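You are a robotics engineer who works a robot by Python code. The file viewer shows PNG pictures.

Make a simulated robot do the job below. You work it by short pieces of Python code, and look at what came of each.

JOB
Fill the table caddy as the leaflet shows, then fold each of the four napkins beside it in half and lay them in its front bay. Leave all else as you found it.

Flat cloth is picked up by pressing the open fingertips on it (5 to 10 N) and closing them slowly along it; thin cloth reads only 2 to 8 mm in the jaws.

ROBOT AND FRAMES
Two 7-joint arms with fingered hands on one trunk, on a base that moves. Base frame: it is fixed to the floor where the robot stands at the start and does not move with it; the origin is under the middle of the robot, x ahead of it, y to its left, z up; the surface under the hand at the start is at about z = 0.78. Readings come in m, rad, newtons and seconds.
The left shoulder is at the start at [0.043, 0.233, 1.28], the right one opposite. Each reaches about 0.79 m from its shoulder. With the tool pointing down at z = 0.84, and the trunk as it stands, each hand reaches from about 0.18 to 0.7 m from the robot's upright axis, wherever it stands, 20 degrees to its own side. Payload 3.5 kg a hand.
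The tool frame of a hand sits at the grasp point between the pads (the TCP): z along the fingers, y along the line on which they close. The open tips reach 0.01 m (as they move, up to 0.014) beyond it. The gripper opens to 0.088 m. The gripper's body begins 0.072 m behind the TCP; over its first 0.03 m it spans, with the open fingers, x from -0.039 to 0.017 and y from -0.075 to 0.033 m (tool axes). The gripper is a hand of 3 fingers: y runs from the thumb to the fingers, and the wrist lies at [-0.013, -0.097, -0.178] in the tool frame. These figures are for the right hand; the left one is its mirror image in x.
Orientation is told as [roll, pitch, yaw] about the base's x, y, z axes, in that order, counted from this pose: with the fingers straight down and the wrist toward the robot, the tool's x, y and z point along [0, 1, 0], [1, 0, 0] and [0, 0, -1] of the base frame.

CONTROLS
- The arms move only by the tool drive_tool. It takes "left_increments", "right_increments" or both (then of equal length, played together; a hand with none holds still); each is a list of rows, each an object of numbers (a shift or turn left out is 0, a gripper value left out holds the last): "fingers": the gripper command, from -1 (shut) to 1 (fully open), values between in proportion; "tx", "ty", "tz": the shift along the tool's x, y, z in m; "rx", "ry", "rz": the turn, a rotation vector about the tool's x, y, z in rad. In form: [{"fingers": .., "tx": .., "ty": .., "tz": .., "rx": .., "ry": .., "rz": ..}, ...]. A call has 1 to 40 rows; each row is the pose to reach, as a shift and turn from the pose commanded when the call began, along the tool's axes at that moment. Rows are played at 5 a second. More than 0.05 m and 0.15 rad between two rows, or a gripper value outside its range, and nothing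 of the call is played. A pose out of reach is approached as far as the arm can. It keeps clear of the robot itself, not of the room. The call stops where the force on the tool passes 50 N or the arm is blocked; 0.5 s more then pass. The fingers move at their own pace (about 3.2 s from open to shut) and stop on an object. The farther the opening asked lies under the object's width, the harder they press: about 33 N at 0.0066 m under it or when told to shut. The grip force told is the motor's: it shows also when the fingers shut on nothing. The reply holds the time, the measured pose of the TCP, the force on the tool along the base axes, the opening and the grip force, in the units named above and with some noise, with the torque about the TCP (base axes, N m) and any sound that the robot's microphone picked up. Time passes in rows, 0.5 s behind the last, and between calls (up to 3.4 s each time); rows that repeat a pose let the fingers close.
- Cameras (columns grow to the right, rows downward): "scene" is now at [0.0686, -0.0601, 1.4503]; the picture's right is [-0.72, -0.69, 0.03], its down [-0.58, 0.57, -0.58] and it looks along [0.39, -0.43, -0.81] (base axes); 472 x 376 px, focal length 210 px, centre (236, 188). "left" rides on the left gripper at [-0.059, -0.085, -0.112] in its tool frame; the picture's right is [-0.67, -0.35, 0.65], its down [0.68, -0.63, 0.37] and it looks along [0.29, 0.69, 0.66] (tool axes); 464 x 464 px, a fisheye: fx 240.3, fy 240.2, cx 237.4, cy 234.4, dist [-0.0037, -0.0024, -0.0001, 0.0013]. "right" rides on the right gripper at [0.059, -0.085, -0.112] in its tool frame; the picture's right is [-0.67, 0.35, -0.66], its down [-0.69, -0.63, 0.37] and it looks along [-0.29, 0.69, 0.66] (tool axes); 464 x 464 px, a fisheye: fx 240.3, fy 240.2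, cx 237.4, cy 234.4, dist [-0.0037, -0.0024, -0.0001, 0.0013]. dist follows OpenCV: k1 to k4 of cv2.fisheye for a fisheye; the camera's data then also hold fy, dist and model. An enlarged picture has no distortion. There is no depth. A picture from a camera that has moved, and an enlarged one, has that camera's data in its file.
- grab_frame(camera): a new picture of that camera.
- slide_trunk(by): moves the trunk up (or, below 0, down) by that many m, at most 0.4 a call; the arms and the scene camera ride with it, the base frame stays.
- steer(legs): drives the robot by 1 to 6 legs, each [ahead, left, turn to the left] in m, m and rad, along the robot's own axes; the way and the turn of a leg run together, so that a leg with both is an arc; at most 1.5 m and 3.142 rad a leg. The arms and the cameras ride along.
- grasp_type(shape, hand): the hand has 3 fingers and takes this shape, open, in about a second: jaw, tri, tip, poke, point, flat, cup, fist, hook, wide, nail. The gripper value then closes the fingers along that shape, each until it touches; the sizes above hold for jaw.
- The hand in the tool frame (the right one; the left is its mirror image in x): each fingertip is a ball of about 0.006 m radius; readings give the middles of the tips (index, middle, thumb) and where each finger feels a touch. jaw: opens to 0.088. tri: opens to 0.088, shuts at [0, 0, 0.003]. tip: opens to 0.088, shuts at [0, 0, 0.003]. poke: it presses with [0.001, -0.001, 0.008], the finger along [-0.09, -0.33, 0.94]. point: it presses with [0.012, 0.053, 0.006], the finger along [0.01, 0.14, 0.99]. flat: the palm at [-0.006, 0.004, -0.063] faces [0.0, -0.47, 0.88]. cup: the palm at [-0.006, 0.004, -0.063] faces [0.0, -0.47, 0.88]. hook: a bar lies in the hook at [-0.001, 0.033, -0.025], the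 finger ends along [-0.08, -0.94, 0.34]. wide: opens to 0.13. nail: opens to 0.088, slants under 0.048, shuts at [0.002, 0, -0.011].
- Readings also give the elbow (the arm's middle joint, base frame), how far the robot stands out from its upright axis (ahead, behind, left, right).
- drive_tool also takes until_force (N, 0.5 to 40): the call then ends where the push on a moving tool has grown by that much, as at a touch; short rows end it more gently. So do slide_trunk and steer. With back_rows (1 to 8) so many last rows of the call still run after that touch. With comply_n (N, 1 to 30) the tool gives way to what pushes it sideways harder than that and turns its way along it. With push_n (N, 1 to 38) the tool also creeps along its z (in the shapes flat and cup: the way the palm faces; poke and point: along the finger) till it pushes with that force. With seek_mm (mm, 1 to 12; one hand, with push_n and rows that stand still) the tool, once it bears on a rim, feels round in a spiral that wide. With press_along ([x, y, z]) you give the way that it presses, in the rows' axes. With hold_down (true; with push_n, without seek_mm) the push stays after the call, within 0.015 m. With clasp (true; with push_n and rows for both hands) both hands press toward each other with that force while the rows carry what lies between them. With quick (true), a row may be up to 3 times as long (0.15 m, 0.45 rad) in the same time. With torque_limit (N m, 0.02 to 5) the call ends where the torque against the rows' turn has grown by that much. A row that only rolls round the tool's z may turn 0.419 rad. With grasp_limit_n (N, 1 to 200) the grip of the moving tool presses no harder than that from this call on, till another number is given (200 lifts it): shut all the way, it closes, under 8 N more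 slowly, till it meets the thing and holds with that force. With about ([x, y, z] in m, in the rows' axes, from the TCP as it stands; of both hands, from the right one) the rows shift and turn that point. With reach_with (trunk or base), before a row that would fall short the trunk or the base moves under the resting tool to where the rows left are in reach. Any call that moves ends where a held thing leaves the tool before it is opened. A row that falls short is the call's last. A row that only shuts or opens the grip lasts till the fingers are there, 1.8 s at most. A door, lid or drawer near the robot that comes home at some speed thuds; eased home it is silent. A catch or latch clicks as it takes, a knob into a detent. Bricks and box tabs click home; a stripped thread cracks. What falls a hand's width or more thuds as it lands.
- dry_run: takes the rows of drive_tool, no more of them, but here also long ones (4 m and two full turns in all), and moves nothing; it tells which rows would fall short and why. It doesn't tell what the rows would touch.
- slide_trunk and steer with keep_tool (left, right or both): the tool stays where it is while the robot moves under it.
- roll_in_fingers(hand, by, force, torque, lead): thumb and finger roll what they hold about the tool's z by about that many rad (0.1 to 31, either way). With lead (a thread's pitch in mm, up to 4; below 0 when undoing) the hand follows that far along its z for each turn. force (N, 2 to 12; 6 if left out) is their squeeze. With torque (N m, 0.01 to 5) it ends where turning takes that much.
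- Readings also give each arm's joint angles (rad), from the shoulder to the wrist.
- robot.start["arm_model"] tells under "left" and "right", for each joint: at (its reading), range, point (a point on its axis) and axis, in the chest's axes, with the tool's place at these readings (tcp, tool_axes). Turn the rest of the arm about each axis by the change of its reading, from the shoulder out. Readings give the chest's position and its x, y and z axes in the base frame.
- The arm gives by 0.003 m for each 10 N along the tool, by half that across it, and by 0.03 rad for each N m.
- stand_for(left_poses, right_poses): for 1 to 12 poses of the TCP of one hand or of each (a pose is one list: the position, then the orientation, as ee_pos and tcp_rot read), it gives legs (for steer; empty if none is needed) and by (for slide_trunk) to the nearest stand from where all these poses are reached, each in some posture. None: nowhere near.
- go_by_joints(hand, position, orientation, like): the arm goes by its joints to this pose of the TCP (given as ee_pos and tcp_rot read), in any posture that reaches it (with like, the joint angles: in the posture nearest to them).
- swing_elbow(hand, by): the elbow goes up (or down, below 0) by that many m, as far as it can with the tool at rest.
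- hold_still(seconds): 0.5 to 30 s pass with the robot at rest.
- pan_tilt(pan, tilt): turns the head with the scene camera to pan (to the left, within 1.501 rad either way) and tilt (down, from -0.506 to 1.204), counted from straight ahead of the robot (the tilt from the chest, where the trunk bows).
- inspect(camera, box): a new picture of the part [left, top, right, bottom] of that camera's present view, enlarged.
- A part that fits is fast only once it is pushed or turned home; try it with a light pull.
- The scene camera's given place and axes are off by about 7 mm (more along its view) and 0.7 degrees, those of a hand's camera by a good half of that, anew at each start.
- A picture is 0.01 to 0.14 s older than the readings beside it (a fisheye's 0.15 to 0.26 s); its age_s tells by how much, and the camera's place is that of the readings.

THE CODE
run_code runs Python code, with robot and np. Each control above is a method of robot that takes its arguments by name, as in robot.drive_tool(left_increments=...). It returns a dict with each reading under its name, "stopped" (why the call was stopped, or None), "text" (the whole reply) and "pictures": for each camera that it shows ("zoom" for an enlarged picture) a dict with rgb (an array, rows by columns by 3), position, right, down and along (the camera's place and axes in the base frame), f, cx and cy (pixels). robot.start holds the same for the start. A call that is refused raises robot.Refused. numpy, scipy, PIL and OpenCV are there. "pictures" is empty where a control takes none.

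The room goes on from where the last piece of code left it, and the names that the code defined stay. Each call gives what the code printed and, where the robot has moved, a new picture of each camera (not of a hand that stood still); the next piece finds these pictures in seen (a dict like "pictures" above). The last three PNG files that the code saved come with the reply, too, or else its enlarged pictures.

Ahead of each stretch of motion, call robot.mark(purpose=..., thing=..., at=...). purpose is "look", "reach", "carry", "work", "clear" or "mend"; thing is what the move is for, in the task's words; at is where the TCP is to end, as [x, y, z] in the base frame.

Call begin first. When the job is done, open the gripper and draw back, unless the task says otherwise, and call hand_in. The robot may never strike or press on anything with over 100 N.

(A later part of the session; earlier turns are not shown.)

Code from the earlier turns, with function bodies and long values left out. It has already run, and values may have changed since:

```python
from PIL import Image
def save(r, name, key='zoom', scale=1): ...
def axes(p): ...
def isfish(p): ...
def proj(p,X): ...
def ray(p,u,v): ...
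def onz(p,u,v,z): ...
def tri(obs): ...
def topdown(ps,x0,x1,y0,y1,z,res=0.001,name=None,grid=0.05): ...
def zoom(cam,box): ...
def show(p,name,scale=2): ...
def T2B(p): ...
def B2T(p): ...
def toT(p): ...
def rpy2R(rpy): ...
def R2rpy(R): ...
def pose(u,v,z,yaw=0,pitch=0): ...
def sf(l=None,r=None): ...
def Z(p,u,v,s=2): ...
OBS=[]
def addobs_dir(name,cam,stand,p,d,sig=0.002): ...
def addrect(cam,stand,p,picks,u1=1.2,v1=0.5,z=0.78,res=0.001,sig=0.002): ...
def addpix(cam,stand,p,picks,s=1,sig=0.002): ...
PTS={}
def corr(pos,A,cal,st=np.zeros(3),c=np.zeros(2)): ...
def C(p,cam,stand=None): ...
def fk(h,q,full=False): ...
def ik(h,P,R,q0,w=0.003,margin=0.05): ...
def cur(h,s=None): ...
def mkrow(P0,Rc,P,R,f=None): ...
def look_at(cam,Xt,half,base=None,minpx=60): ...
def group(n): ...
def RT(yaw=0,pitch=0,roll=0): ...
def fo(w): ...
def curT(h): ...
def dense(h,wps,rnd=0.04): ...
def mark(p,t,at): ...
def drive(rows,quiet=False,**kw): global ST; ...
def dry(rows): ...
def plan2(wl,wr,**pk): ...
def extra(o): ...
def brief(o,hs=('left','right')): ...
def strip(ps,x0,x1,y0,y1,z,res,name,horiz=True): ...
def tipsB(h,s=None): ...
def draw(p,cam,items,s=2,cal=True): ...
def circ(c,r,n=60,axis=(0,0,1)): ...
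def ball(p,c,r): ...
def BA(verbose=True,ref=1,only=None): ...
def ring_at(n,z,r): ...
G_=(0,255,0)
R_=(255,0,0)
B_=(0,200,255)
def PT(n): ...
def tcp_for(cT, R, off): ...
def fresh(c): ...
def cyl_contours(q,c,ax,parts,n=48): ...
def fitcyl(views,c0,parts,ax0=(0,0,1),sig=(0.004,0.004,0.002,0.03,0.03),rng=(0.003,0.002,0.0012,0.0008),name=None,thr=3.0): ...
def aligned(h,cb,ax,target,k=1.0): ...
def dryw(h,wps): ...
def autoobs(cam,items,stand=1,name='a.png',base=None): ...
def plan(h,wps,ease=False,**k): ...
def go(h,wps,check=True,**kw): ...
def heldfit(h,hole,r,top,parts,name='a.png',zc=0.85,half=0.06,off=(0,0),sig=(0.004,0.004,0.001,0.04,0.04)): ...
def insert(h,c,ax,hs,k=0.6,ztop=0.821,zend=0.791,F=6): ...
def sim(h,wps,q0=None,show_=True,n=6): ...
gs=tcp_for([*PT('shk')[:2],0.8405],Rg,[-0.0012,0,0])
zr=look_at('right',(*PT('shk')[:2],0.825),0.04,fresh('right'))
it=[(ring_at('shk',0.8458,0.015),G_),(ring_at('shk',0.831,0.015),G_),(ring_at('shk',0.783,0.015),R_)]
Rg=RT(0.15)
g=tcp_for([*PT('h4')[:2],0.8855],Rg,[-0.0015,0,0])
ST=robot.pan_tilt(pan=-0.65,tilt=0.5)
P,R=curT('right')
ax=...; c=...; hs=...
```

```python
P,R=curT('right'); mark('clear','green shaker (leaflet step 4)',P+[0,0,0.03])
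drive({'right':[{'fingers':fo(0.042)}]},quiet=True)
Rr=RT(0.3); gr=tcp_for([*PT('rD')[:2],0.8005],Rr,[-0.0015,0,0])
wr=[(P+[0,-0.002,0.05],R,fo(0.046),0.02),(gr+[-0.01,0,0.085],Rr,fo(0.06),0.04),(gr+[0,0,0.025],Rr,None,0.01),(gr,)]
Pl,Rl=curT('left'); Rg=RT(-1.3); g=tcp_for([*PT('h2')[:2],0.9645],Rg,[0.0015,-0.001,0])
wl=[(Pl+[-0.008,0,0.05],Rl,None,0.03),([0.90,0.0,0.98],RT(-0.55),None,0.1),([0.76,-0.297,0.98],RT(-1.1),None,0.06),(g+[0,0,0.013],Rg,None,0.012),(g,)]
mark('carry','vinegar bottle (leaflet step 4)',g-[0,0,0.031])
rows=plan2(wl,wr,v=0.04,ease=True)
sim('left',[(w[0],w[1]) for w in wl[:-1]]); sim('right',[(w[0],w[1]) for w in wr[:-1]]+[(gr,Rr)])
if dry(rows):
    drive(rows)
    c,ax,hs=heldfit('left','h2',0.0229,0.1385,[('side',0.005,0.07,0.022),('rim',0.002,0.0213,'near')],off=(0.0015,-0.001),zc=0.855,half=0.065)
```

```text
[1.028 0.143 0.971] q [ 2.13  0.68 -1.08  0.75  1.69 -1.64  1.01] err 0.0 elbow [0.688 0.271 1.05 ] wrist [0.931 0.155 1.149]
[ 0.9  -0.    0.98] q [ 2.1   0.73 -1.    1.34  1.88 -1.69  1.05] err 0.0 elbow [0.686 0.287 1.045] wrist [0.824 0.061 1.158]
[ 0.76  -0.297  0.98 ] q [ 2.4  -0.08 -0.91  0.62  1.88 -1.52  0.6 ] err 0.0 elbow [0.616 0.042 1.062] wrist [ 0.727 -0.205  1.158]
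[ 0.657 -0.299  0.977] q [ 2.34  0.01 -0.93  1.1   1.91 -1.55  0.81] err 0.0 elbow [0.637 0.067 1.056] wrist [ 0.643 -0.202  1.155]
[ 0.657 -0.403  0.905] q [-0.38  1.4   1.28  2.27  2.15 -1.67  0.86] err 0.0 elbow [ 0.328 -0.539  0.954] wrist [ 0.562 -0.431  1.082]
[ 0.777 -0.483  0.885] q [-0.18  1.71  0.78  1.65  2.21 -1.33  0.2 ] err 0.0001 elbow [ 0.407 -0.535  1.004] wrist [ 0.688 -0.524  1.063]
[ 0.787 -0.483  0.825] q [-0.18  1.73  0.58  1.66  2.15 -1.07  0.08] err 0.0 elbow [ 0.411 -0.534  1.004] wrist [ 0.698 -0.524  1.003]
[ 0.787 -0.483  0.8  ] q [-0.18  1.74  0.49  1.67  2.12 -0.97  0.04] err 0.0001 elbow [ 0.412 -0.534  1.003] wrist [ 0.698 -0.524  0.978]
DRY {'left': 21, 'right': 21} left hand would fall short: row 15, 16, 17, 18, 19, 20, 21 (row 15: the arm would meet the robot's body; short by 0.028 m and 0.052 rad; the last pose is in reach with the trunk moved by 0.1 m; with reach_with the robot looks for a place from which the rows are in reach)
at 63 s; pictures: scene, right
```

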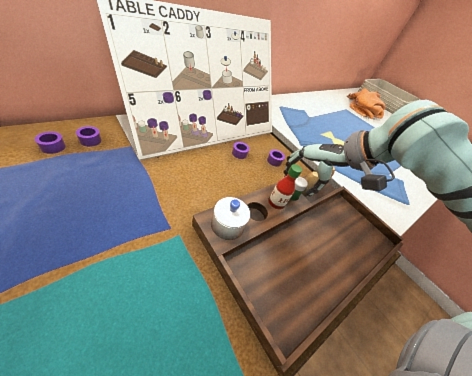

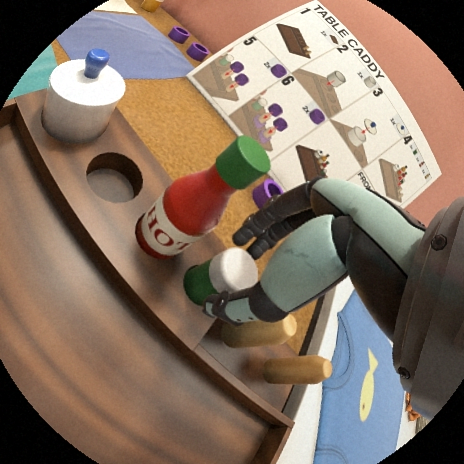

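```python
for y in (-0.6,-0.9,-1.3,-1.6,-1.9):
    Rg=RT(y); g=tcp_for([*PT('h2')[:2],0.9645],Rg,[0.0015,-0.001,0])
    print(y); dryw('left',[(Pl+[-0.008,0,0.05],Rl),([0.85,0.0,0.98],RT(y/2)),([0.70,-0.15,0.98],RT(y)),(g,Rg),(g-[0,0,0.03],Rg)])
```

```text
-0.6
DRY {'left': 5} left hand would fall short: row 4, 5 (row 4: the arm would meet the robot's body; short by 0.048 m and 0.0 rad; no clear posture reaches the last pose from here; it does with the base -0.071 m ahead and -0.071 to the left; it does with the tool turned by [-0.524, 0.052, 0.0] rad about the base axes; with reach_with the robot looks for a place from which the rows are in reach)
-0.9
DRY {'left': 5} left hand would fall short: row 4, 5 (row 4: the arm would meet the robot's body; short by 0.029 m and 0.0 rad; the last pose is in reach with the trunk moved by 0.15 m; with reach_with the robot looks for a place from which the rows are in reach)
-1.3
DRY {'left': 5} left hand would fall short: row 4, 5 (row 4: the arm would meet the robot's body; short by 0.01 m and 0.0 rad; the last pose is in reach with the trunk moved by 0.1 m; with reach_with the robot looks for a place from which the rows are in reach)
-1.6
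DRY {'left': 5} left hand would fall short: row 4, 5 (row 4: the arm would meet the robot's body; short by 0.02 m and 0.0 rad; the last pose is in reach with the trunk moved by 0.1 m; with reach_with the robot looks for a place from which the rows are in reach)
-1.9
DRY {'left': 5} left hand would fall short: row 4, 5 (row 4: the arm would meet the robot's body; short by 0.057 m and 0.0 rad; no clear posture reaches the last pose from here; it does with the base -0.071 m ahead and -0.071 to the left; it does with the tool turned by [-0.262, -0.052, 0.0] rad about the base axes; with reach_with the robot looks for a place from which the rows are in reach)
at 63 s; pictures: scene
```

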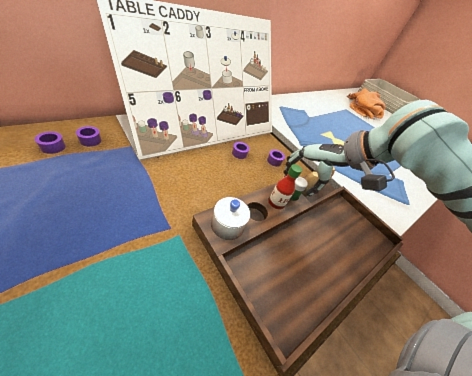

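```python
Rg=RT(-1.3); g=tcp_for([*PT('h2')[:2],0.9645],Rg,[0.0015,-0.001,0])
for s in (0.04,0.06):
    d=np.array([0,s,0])
    wl=[(Pl+[-0.008,0,0.05],Rl,None,0.03),([0.90,0.0,0.98],RT(-0.55),None,0.1),(np.array([0.745,-0.29,0.98])+d,RT(-1.15),None,0.05),(g+d+[0,0,0.013],Rg,None,0.012),(g+d-[0,0,0.03],)]
    dry({'left':plan('left',wl)})
    for y in (0.2,0.4,0.6):
        sim('right',[([0.8,-0.4+s,0.95],RT(0.3)),([0.9,-0.08+s,0.92],RT(y)),([1.012,-0.012+s,0.85],RT(y)),([1.012,-0.012+s,0.80],RT(y))][:],show_=False)
        o=sim('right',[([0.8,-0.4+s,0.95],RT(0.3)),([0.9,-0.08+s,0.92],RT(y)),([1.012,-0.012+s,0.85],RT(y)),([1.012,-0.012+s,0.80],RT(y))],show_=False); print(s,y,o[-1][0].round(2),o[-1][1].round(3),o[-1][2].round(3))
```

```text
DRY {'left': 19} every row is in reach
0.04 0.2 [-1.1   2.52  1.67  1.76  1.23 -0.77  1.33] [ 0.584 -0.415  1.065] [ 0.775 -0.206  1.016]
0.04 0.4 [-1.1   2.52  1.7   1.74  1.28 -0.68  1.07] [ 0.584 -0.415  1.066] [ 0.778 -0.207  1.026]
0.04 0.6 [-1.1   2.52  1.67  1.71  1.4  -0.59  0.78] [ 0.584 -0.415  1.064] [ 0.784 -0.215  1.017]
DRY {'left': 19} every row is in reach
0.06 0.2 [-0.94  2.52  1.48  1.79  1.19 -0.67  1.41] [ 0.587 -0.42   1.046] [ 0.762 -0.192  1.045]
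0.06 0.4 [-1.1   2.52  1.72  1.77  1.25 -0.68  1.1 ] [ 0.584 -0.414  1.067] [ 0.771 -0.2    1.032]
0.06 0.6 [-1.1   2.52  1.73  1.75  1.35 -0.6   0.82] [ 0.584 -0.414  1.066] [ 0.776 -0.203  1.034]
at 63 s; pictures: scene
```

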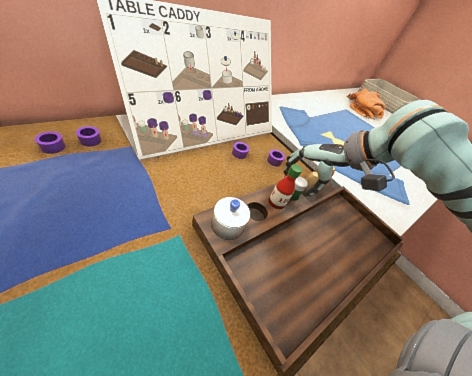

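```python
s=0.05
A=np.array(ST['chest axes']); cp=np.array(ST['chest position'])
q,e,pts=ik('right',A@(T2B([1.012,-0.012+s,0.80])-cp),A@RT(0.4),[2.0,0.5,-1.0,0.8,1.6,-1.4,0.9]); print(q,e,B2T(A.T@pts[3]+cp))
q,e,pts=ik('right',A@(T2B([1.012,-0.012,0.80])-cp),A@RT(0.4),[2.0,0.5,-1.0,0.8,1.6,-1.4,0.9]); print(q,e,B2T(A.T@pts[3]+cp))
o=sim('right',[([0.98,-0.03,0.90],RT(0.4)),([0.85,-0.15,0.93],RT(0.4)),([0.78,-0.42,0.93],RT(0.5)),([0.658,-0.459,0.90],RT(0.55)),([0.658,-0.459,0.81],RT(0.55)),([0.658,-0.459,0.90],RT(0.55)),([0.78,-0.42,0.93],RT(0.5)),([0.85,-0.15,0.93],RT(0.4)),([1.012,-0.08,0.85],RT(0.4)),([1.012,-0.08,0.8],RT(0.4))],q0=q)
P,R=curT('right')
dryw('right',[(P+[0,0,0.06],R),([0.787,-0.484,0.88],RT(0.3)),([0.787,-0.484,0.80],RT(0.3)),([0.787,-0.484,0.9],RT(0.3)),([0.658,-0.459,0.90],RT(0.55)),([0.658,-0.459,0.81],RT(0.55)),([0.658,-0.459,0.90],RT(0.55)),([0.78,-0.42,0.93],RT(0.5)),([0.85,-0.2,0.93],RT(0.4)),([1.012,-0.08,0.85],RT(0.4)),([1.012,-0.08,0.8],RT(0.4))])
```

```text
[ 1.9137  0.336  -1.0728  0.6844  1.4758 -1.2405  0.7311] 5.034124333028768e-05 [ 0.6975 -0.1822  0.9578]
[ 1.8458  0.5006 -1.0588  0.8834  1.4902 -1.273   0.7561] 1.047367119924927e-05 [ 0.7011 -0.2359  0.951 ]
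[ 0.98 -0.03  0.9 ] q [ 1.96  0.66 -1.02  1.1   1.66 -1.52  0.92] err 0.0 elbow [ 0.697 -0.272  0.999] wrist [ 0.896 -0.079  1.078]
[ 0.85 -0.15  0.93] q [ 1.83  1.24 -0.93  1.88  1.89 -1.63  1.18] err 0.0 elbow [ 0.621 -0.431  1.018] wrist [ 0.766 -0.199  1.108]
[ 0.78 -0.42  0.93] q [ 1.32  2.04 -0.79  1.76  2.5  -1.21  0.  ] err 0.0001 elbow [ 0.418 -0.513  1.075] wrist [ 0.701 -0.478  1.108]
[ 0.658 -0.459  0.9  ] q [ 1.47  2.48 -1.24  2.02  2.81 -1.06 -0.53] err 0.0 elbow [ 0.3   -0.477  1.113] wrist [ 0.582 -0.521  1.078]
[ 0.658 -0.459  0.81 ] q [ 1.48  2.4  -1.5   2.1   2.66 -0.75 -0.72] err 0.0 elbow [ 0.318 -0.492  1.098] wrist [ 0.582 -0.521  0.988]
[ 0.658 -0.459  0.9  ] q [ 1.47  2.48 -1.24  2.02  2.81 -1.06 -0.52] err 0.0 elbow [ 0.3   -0.477  1.112] wrist [ 0.582 -0.521  1.078]
[ 0.78 -0.42  0.93] q [ 1.26  2.05 -0.74  1.76  2.52 -1.2  -0.01] err 0.0 elbow [ 0.418 -0.512  1.077] wrist [ 0.701 -0.478  1.108]
[ 0.85 -0.15  0.93] q [ 1.75  1.2  -0.8   1.87  1.89 -1.73  1.21] err 0.0 elbow [ 0.628 -0.427  1.   ] wrist [ 0.766 -0.199  1.108]
[ 1.012 -0.08   0.85 ] q [ 1.8   0.65 -0.86  1.01  1.53 -1.46  0.72] err 0.0001 elbow [ 0.697 -0.284  0.955] wrist [ 0.928 -0.129  1.028]
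[ 1.012 -0.08   0.8  ] q [ 1.71  0.64 -0.88  1.03  1.45 -1.37  0.7 ] err 0.0001 elbow [ 0.694 -0.288  0.929] wrist [ 0.928 -0.129  0.978]
DRY {'right': 11} every row is in reach
at 63 s; pictures: scene
```

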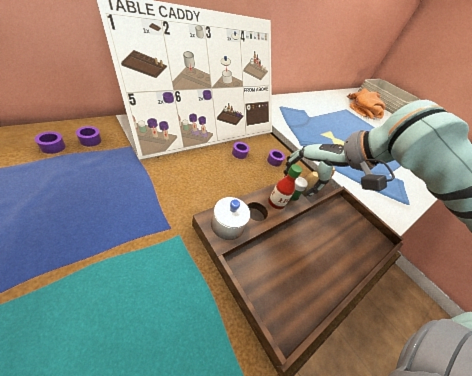

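```python
P,R=curT('right'); Pl,Rl=curT('left'); s=np.array([0,0.05,0])
Rr=RT(0.3); gr=tcp_for([*PT('rD')[:2],0.8015],Rr,[-0.0015,0,0])
Rg=RT(-1.3); g=tcp_for([*PT('h2')[:2],0.9645],Rg,[0.0015,-0.001,0])
wr=[(P+[0,-0.002,0.05],R,fo(0.046),0.02),(gr+s+[-0.005,0,0.10],Rr,fo(0.06))]
wl=[(Pl+[-0.008,0,0.05],Rl,None,0.03),([0.90,0.0,0.98],RT(-0.55),None,0.1),([0.80,-0.15,0.98],RT(-0.9))]
mark('carry','vinegar bottle (leaflet step 4)',g-[0,0,0.031])
rows=plan2(wl,wr,v=0.042,vend=0.02)
assert dry(rows); drive(rows)
ST=robot.steer(legs=[[0,-0.05,0]]); brief(ST)
wl=[([0.738,-0.297,0.98],RT(-1.18),None,0.045),(g+[0,0,0.013],Rg,None,0.012),(g,)]
wr=[(gr+[0,0,0.03],Rr,None,0.01),(gr,)]
rows=plan2(wl,wr,v=0.035,ease=True)
if dry(rows):
    drive(rows)
    c,ax,hs=heldfit('left','h2',0.0229,0.1385,[('side',0.005,0.07,0.022),('rim',0.002,0.0213,'near')],off=(0.0015,-0.001),zc=0.855,half=0.065)
```

```text
DRY {'left': 12, 'right': 12} every row is in reach
t 66.3 stopped None base [0.2455 0.0007] -0.282 chest [ 0.3369 -0.0018  0.9662] trunk [-0.066, 0.389]
left T [ 0.7998 -0.1497  0.9794] rpy [ 0.     0.004 -0.893] F [-0.2 -1.7 -0.9] open 0.0096 grip 14.2 elbow [0.684 0.196 1.056] q [2.197, 0.45, -1.0, 1.351, 1.913, -1.642, 1.023]
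right T [ 0.7828 -0.4337  0.9016] rpy [-0.003 -0.003  0.295] F [ 0.7 -0.3 -0.3] open 0.0606 grip 0.0 elbow [ 0.413 -0.531  1.023] q [-0.246, 1.784, 0.883, 1.768, 2.169, -1.302, 0.382]
  ! left_touch: [[-0.0033, 0.0073, 0.0037], [0.0071, 0.0082, 0.0035], [0.0016, -0.0115, 0.0026]]
  ! left joints allow a turn about the tool's z of: [1.047, -1.222]
  ! right joints allow a turn about the tool's z of: [2.269, -0.524]
t 67.8 stopped None base [ 0.2473 -0.0481] -0.279 chest [ 0.337  -0.0524  0.9662] trunk [-0.065, 0.389]
left T [ 0.8001 -0.2002  0.9794] rpy [ 0.     0.004 -0.893] F [ 0.1 -1.1 -1.6] open 0.0096 grip 14.0 elbow [0.684 0.146 1.056] q [2.197, 0.45, -1.0, 1.351, 1.913, -1.642, 1.023]
right T [ 0.7828 -0.4838  0.9017] rpy [-0.003 -0.003  0.295] F [ 0.4 -2.2  0.8] open 0.0606 grip 0.1 elbow [ 0.413 -0.582  1.023] q [-0.246, 1.784, 0.883, 1.77, 2.169, -1.302, 0.384]
  ! left_touch: [[-0.0028, 0.0074, 0.0044], [0.0078, 0.0077, 0.0028], [0.0012, -0.0112, 0.0031]]
DRY {'left': 9, 'right': 9} every row is in reach
t 70.7 stopped None base [ 0.2473 -0.0479] -0.277 chest [ 0.3367 -0.0529  0.9662] trunk [-0.065, 0.389]
left T [ 0.6562 -0.2995  0.9644] rpy [ 0.003  0.002 -1.3  ] F [ 0.8 -0.4  1.5] open 0.0096 grip 13.8 elbow [0.665 0.069 1.051] q [2.251, 0.194, -0.963, 1.422, 1.923, -1.566, 0.932]
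right T [ 0.7871 -0.4831  0.8017] rpy [-0.003 -0.003  0.295] F [-1.3 -0.9  0.3] open 0.0606 grip 0.0 elbow [ 0.414 -0.583  1.019] q [-0.314, 1.798, 0.625, 1.84, 1.974, -0.902, 0.269]
  ! left_touch: [[-0.0031, 0.0083, 0.0035], [0.0077, 0.008, 0.0022], [0.0015, -0.0104, 0.0033]]
  ! left joints allow a turn about the tool's z of: [0.524, -0.349]
  ! right joints allow a turn about the tool's z of: [2.094, -0.524]
bottom [ 0.6593 -0.295   0.8266] axis [-0.0058 -0.0227  0.9997] tool [ 0.0037 -0.0032  0.1378] axis at TCP [ 0.0025 -0.0007 -0.0006]
hole [ 0.6575 -0.2967  0.817 ]
hole [ 0.657  -0.2974  0.817 ]
at 71 s; pictures: scene, right, left, a.png
```

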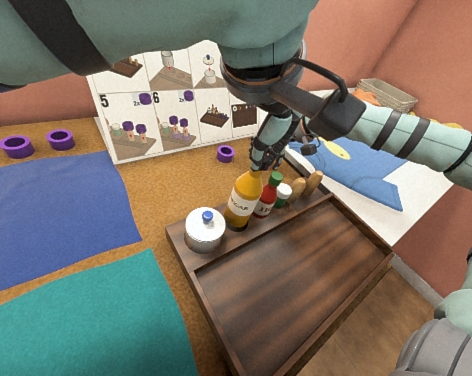

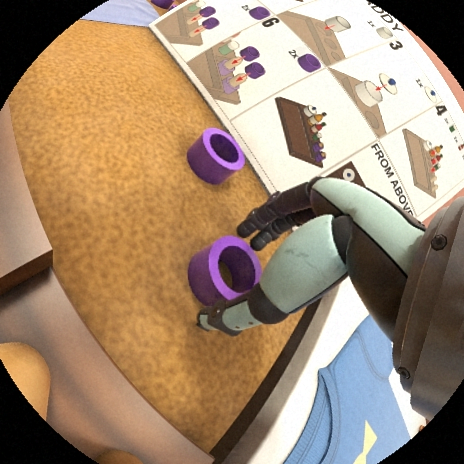

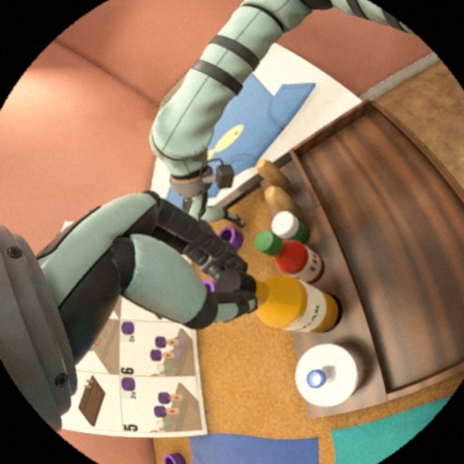

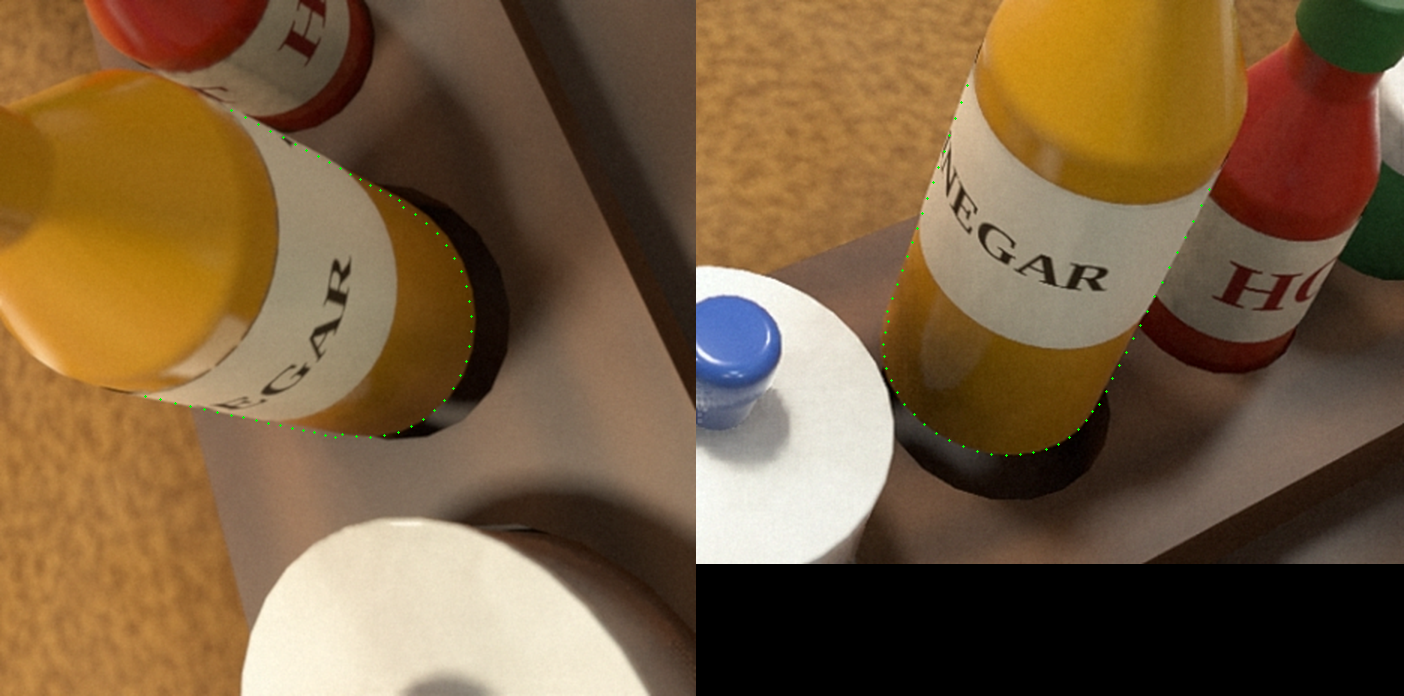

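```python
insert('left',c+T2B([-0.0003,-0.0003,0]),ax,hs,k=0.7)
autoobs_n=len(OBS)
z=look_at('right',PT('rD'),0.035,fresh('right')); q=C(z,'right')
cD,_=fitcyl([q],PTS['rD'],[('rim',0,0.021),('rim',0,0.0145),('rim',-0.024,0.021,'near')],sig=(0.003,0.003,0.0003,0.001,0.001),rng=(0.002,0.0012,0.0008),name='a.png'); P,R=cur('right'); print(B2T(cD),R.T@(cD-P))
```

```text
DRY {'left': 8} every row is in reach
t 72.2 stopped stopped in row 5 (left hand): the force on the tool changed by as much as was asked; the commanded pose now lies on the row's line, as far along as the tool got base [ 0.2473 -0.0479] -0.277 chest [ 0.3371 -0.053   0.966 ] trunk [-0.065, 0.389]
left T [ 0.6552 -0.2995  0.9539] rpy [-0.007 -0.014 -1.3  ] F [ 0.8  1.2 -1.4] open 0.0099 grip 14.4 elbow [0.669 0.073 1.042] q [2.222, 0.201, -0.972, 1.461, 1.887, -1.536, 0.942]
  ! left_touch: [[-0.0033, 0.0081, 0.0044], [0.007, 0.0076, 0.0033], [0.0017, -0.0099, 0.0032]]
  ! left joints allow a turn about the tool's z of: [0.698, -0.524]
  ! stopped in row 5 (left hand): the force on the tool changed by as much as was asked; the commanded pose now lies on the row's line, as far along as the tool got
bottom z 0.8160286898597663
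[ 0.7823 -0.483   0.8109] [ 0.0018 -0.0047 -0.0095]
at 72 s; pictures: scene, left, a.png
```

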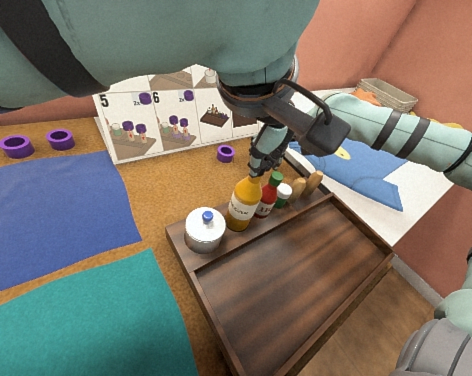

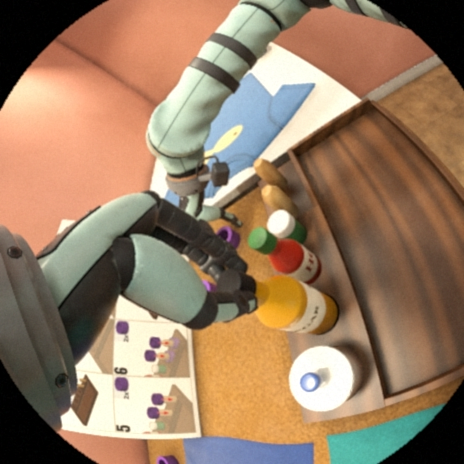

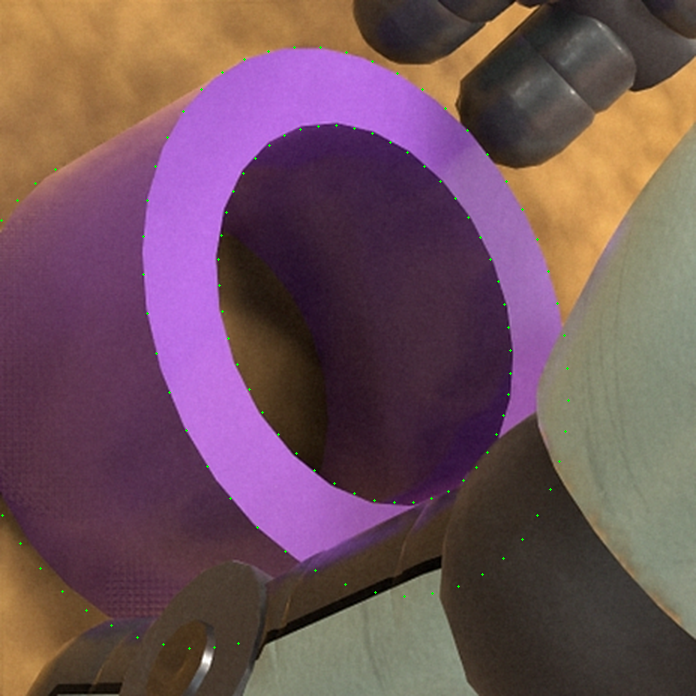

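```python
c,ax,hs=heldfit('left','h2',0.0229,0.1378,[('side',0.005,0.07,0.0218),('rim',0.002,0.0213,'near')],off=(0.0037,-0.0032),zc=0.845,half=0.06)
zl=look_at('left',(*PT('h2')[:2],0.822),0.033,fresh('left')); zs=look_at('scene',(*PT('h2')[:2],0.822),0.033,fresh('scene'),minpx=40)
it=[(ring_at('h2',0.817,0.023),B_)]
Image.fromarray(draw(zl,'left',it)).save('b.png'); Image.fromarray(draw(zs,'scene',it)).save('c.png')
```

```text
bottom [ 0.6555 -0.2945  0.817 ] axis [ 0.0042 -0.016   0.9999] tool [ 0.0026 -0.0066  0.1368] axis at TCP [ 0.0016 -0.0024 -0.0009]
hole [ 0.657  -0.2965  0.817 ]
hole [ 0.6586 -0.2972  0.817 ]
at 72 s; pictures: a.png, b.png, c.png
```

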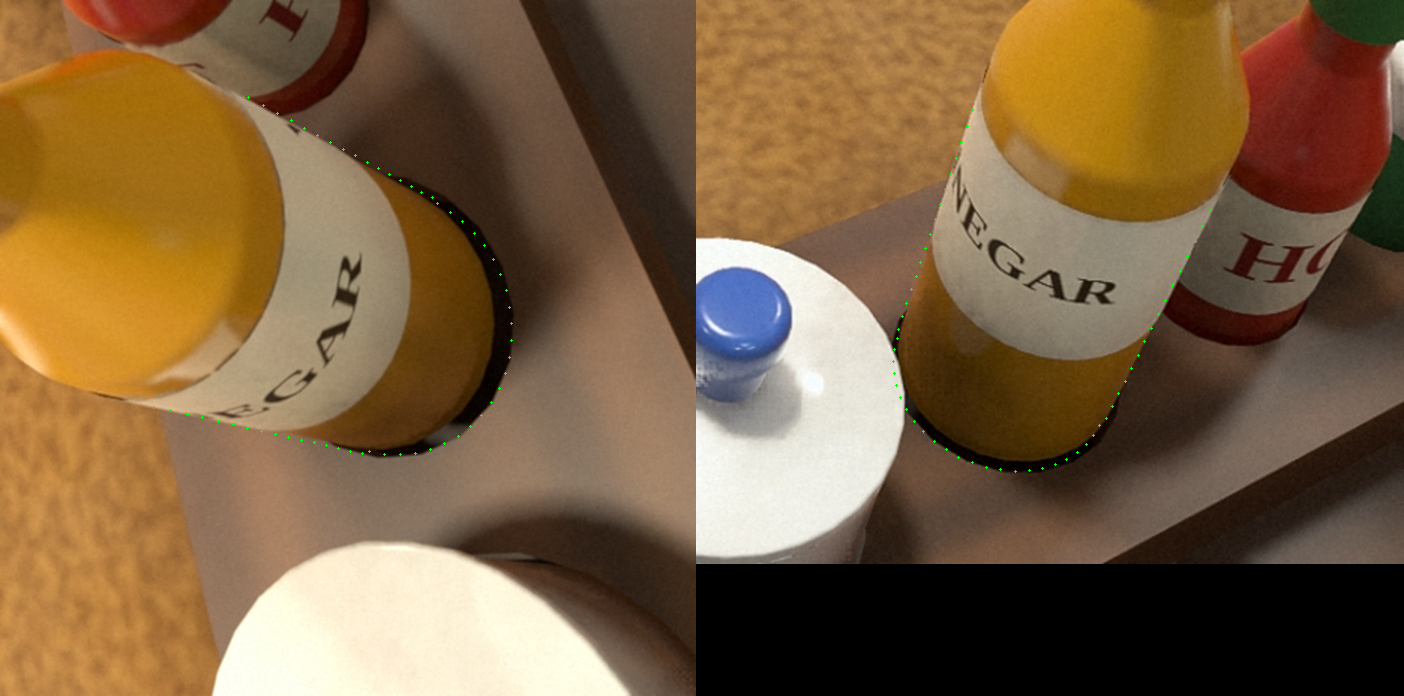

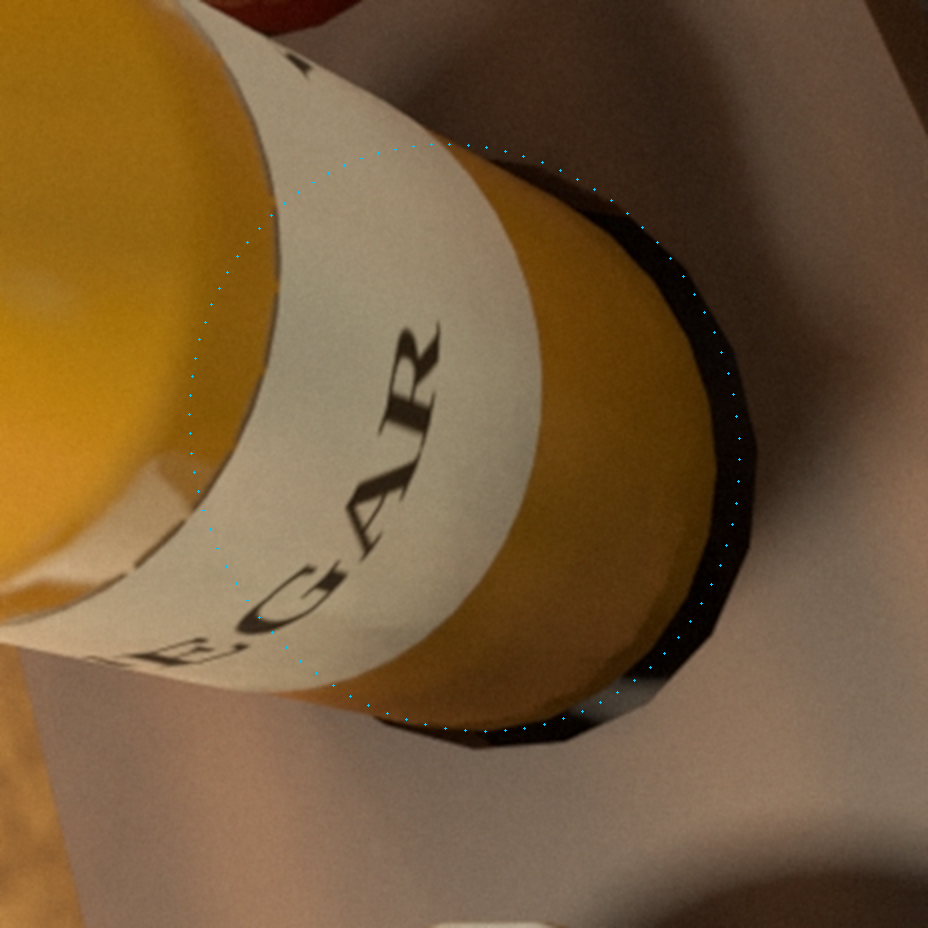

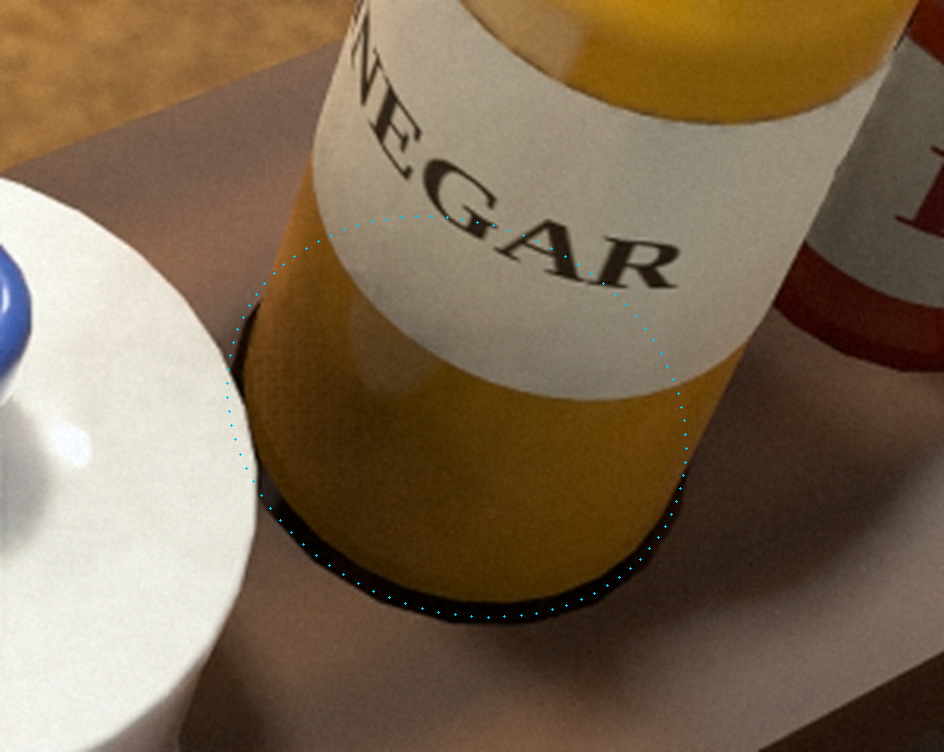

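```python
P,R=curT('left'); d=np.array([-0.0007,0.0004,0])
go('left',[(P+d-[0,0,0.001],R,None,0.0005),(P+d-[0,0,0.026],)],v=0.004,until_force=7.5)
print('bottom',ST['left_ee_pos'][2]-0.1378)
```

```text
DRY {'left': 7} every row is in reach
t 74.3 stopped stopped in row 7 (left hand): the force on the tool changed by as much as was asked; the commanded pose now lies on the row's line, as far along as the tool got base [ 0.2473 -0.0479] -0.277 chest [ 0.3366 -0.0527  0.9662] trunk [-0.065, 0.389]
left T [ 0.6544 -0.2993  0.9342] rpy [-0.007 -0.014 -1.3  ] F [-0.3 -1.9  1.2] open 0.0099 grip 13.6 elbow [0.673 0.075 1.03 ] q [2.182, 0.199, -0.997, 1.496, 1.84, -1.508, 0.951]
  ! left_touch: [[-0.003, 0.0075, 0.0043], [0.0072, 0.0081, 0.003], [0.0015, -0.0108, 0.0029]]
  ! left joints allow a turn about the tool's z of: [0.698, -0.524]
  ! stopped in row 7 (left hand): the force on the tool changed by as much as was asked; the commanded pose now lies on the row's line, as far along as the tool got
bottom 0.7964
at 74 s; pictures: scene, left
```

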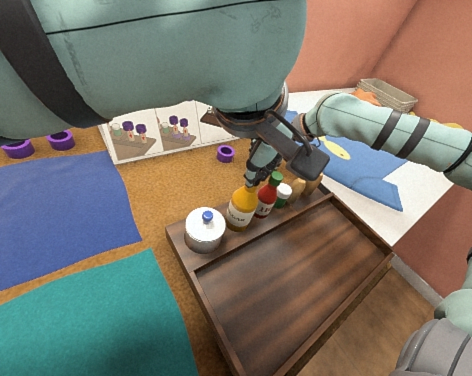

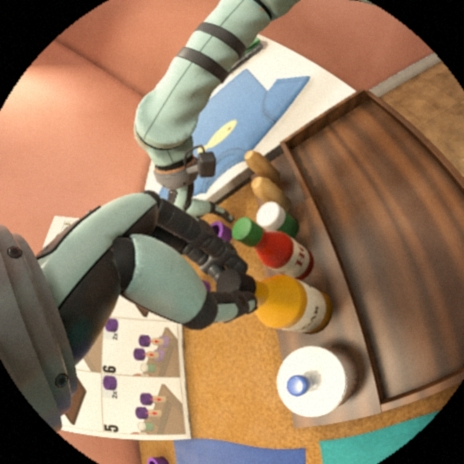

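```python
Pl,Rl=curT('left'); mark('clear','vinegar bottle (leaflet step 4)',[0.72,0.18,0.96])
drive({'left':[{'fingers':fo(0.036)}],'right':[{'fingers':-1}]},grasp_limit_n=12); print(ST['right_fingertips'])
P,R=curT('right'); Rg=RT(0.6); g=tcp_for([*PT('p2')[:2],0.8875],Rg,[-0.0015,0,0])
wl=[(Pl+[0,0,0.035],Rl,fo(0.04),0.015),([0.69,-0.15,0.975],RT(-1.0),None,0.06),([0.76,0.16,0.96],RT(-0.3))]
wr=[(P+[0,0,0.10],R,None,0.04),(g+[0,0,0.018],Rg,None,0.012),(g,)]
mark('carry','first purple ring (leaflet step 5)',g-[0,0,0.077])
rows=plan2(wl,wr,v=0.04,ease=True)
assert dry(rows); drive(rows)
RP=[('rim',0,0.0221),('rim',0,0.0153),('rim',-0.024,0.0221,'near'),('side',-0.022,-0.002,0.0221)]
def ringfit(peg,name='a.png'):
    P,R=cur('right'); VW=[C(look_at(c,B2T(P)-[0,0,0.018],0.042,fresh(c),minpx=40),c) for c in('right','scene')]
    c,ax=fitcyl(VW,P+R@[-0.0015,0,-0.004],RP,sig=(0.003,0.003,0.002,0.05,0.05),name=name)
    print('ring top',B2T(c),'axis',B2T(ax),'tool',R.T@(c-P),'peg',PT(peg))
    for i,v in enumerate(VW):
        Image.fromarray(draw(v,'x',[(ring_at(peg,0.859,0.008),G_),(ring_at(peg,0.84,0.014),R_),(ring_at(peg,0.81,0.014),B_)],cal=False)).save('bc'[i]+'.png')
    return c,ax
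c,ax=ringfit('p2')
```

```text
t 76.8 stopped None base [ 0.2473 -0.0479] -0.277 chest [ 0.3365 -0.0527  0.9663] trunk [-0.065, 0.389]
left T [ 0.6553 -0.2981  0.9339] rpy [-0.005 -0.014 -1.302] F [ 0.5 -0.1  2.5] open 0.0351 grip 0.1 elbow [0.674 0.076 1.029] q [2.18, 0.202, -0.997, 1.499, 1.84, -1.508, 0.949]
right T [ 0.7871 -0.4833  0.8019] rpy [-0.003 -0.003  0.295] F [-0.6 -0.7  0.8] open 0.036 grip 8.1 elbow [ 0.414 -0.583  1.019] q [-0.314, 1.798, 0.625, 1.838, 1.974, -0.902, 0.267]
  ! left_mean force: [-0.86, -0.22, 1.83]
  ! right_mean force: [-0.76, -0.57, 0.92]
  ! right_touch: [[0.0053, 0.0181, 0.0028], [-0.0076, 0.0181, 0.0025], [0.0012, -0.0243, 0.0027]]
  ! left joints allow a turn about the tool's z of: [0.698, -0.524]
  ! right joints allow a turn about the tool's z of: [2.094, -0.524]
[[0.0049, 0.0222, 0.0028], [-0.0097, 0.0221, 0.0023], [-0.0002, -0.0282, 0.0028]]
DRY {'left': 16, 'right': 16} every row is in reach
t 81.1 stopped None base [ 0.2473 -0.0479] -0.277 chest [ 0.336  -0.0512  0.9661] trunk [-0.065, 0.389]
left T [0.7586 0.161  0.9582] rpy [-0.005  0.005 -0.3  ] F [ 0.9 -0.5 -0.1] open 0.0389 grip 0.2 elbow [0.527 0.44  1.056] q [1.909, 1.609, -0.916, 2.189, 2.105, -1.637, 1.312]
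right T [ 0.657  -0.5197  0.8874] rpy [-0.003 -0.003  0.599] F [ 1.9 -1.   1.5] open 0.0354 grip 11.8 elbow [ 0.329 -0.59   0.927] q [-0.272, 1.346, 1.159, 1.937, 2.443, -1.791, 0.155]
  ! right_touch: [[0.0037, 0.0192, 0.003], [-0.0075, 0.018, 0.0035], [0.0015, -0.0235, 0.0031]]
  ! left joints allow a turn about the tool's z of: [1.396, -1.571]
  ! right joints allow a turn about the tool's z of: [2.094, -0.524]
ring top [ 0.6561 -0.5214  0.8911] axis [ 0.0037 -0.0006  1.    ] tool [-0.0009 -0.0016 -0.0037] peg [ 0.6575 -0.5212  0.859 ]
at 81 s; pictures: scene, right, left, a.png, b.png, c.png
```

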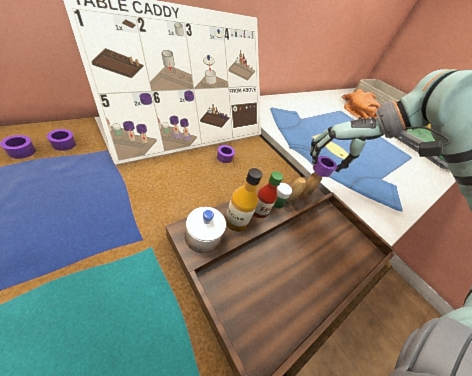

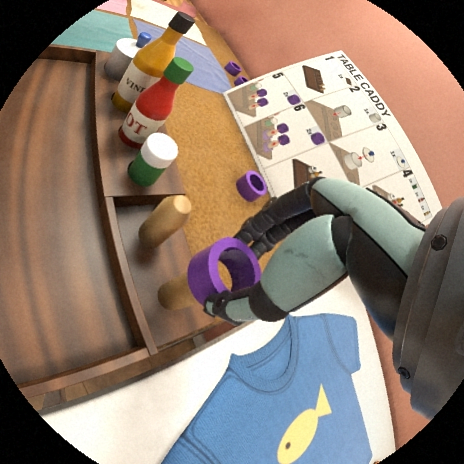

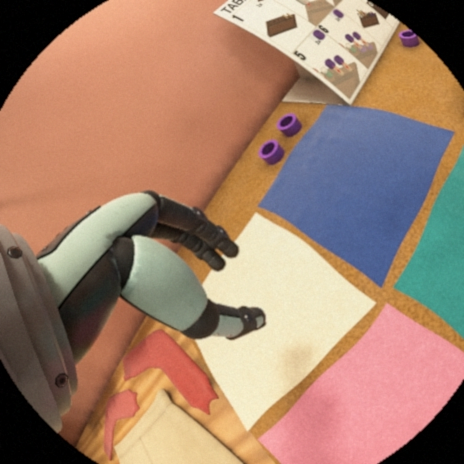

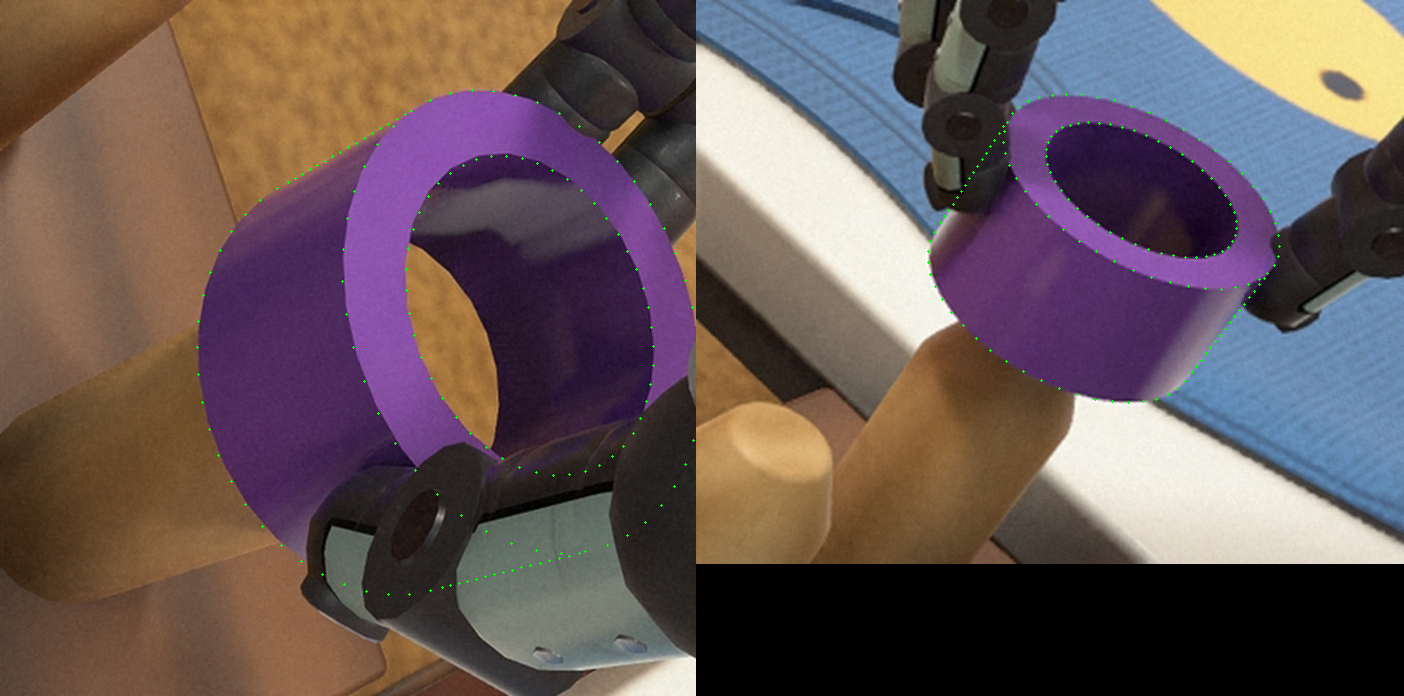

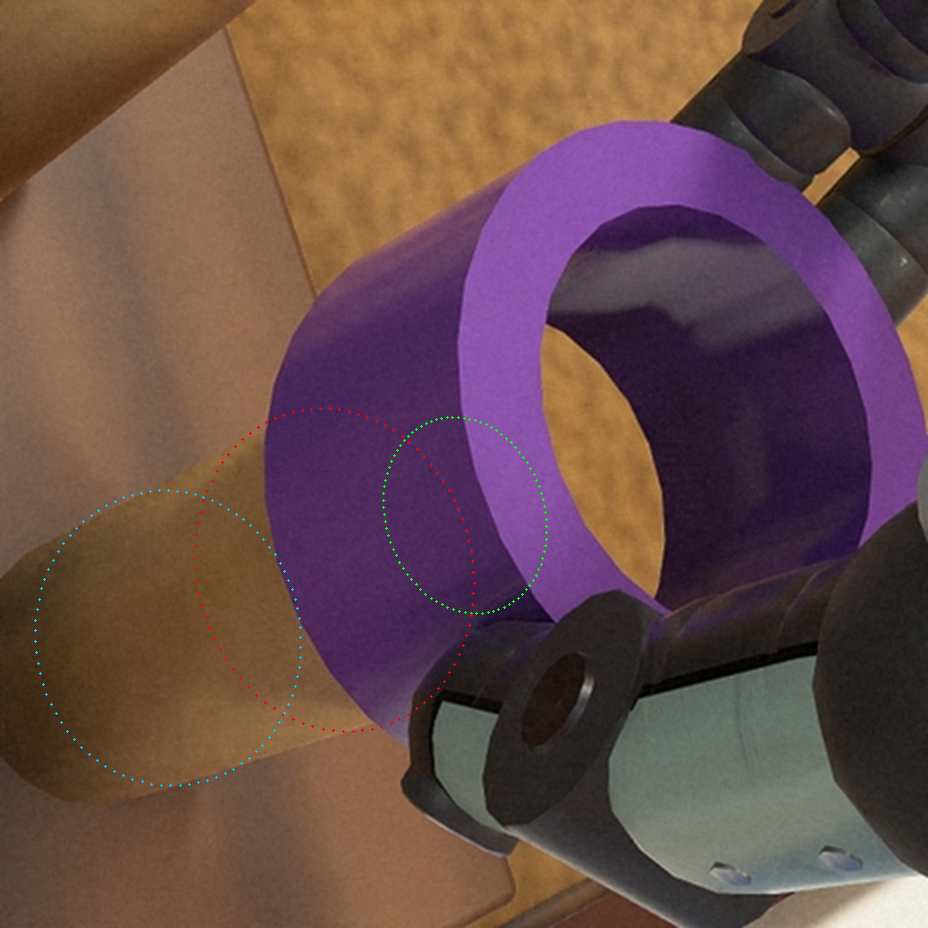

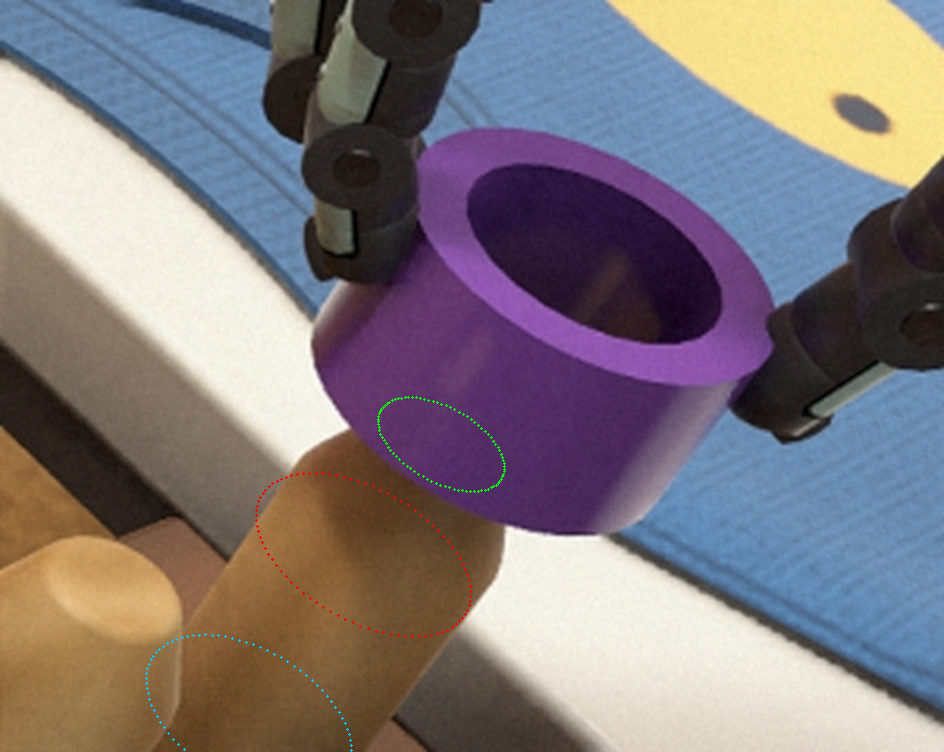

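```python
def thread(peg,c,ax,zend,bias=(-0.0004,0)):
    t=PT(peg)+[bias[0],bias[1],0]; g,Rg=aligned('right',c,ax,T2B([t[0],t[1],0.882]),0.7)
    go('right',[(g,Rg,None,0.002),([g[0],g[1],zend],)],v=0.01,w=0.03,until_force=7.5)
thread('p2',c,ax,0.805)
show(look_at('right',(*PT('p2')[:2],0.81),0.05,fresh('right')),'a.png'); show(look_at('scene',(*PT('p2')[:2],0.81),0.05,fresh('scene')),'b.png')
```

```text
DRY {'right': 9} every row is in reach
t 85.0 stopped stopped in row 9 (right hand): the force on the tool changed by as much as was asked; the commanded pose now lies on the row's line, as far along as the tool got base [ 0.2473 -0.0479] -0.277 chest [ 0.3354 -0.0509  0.9661] trunk [-0.065, 0.389]
right T [ 0.658  -0.5196  0.8149] rpy [-0.003 -0.003  0.599] F [ 0.4 -1.4  2.2] open 0.0357 grip 12.1 elbow [ 0.315 -0.581  0.885] q [-0.225, 1.211, 0.967, 2.0, 2.258, -1.669, 0.035]
  ! right_touch: [[0.0044, 0.019, 0.0036], [-0.0092, 0.0177, 0.0032], [0.0003, -0.0231, 0.0021]]
  ! right joints allow a turn about the tool's z of: [2.094, -0.873]
  ! stopped in row 9 (right hand): the force on the tool changed by as much as was asked; the commanded pose now lies on the row's line, as far along as the tool got
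at 85 s; pictures: scene, right, a.png, b.png
```

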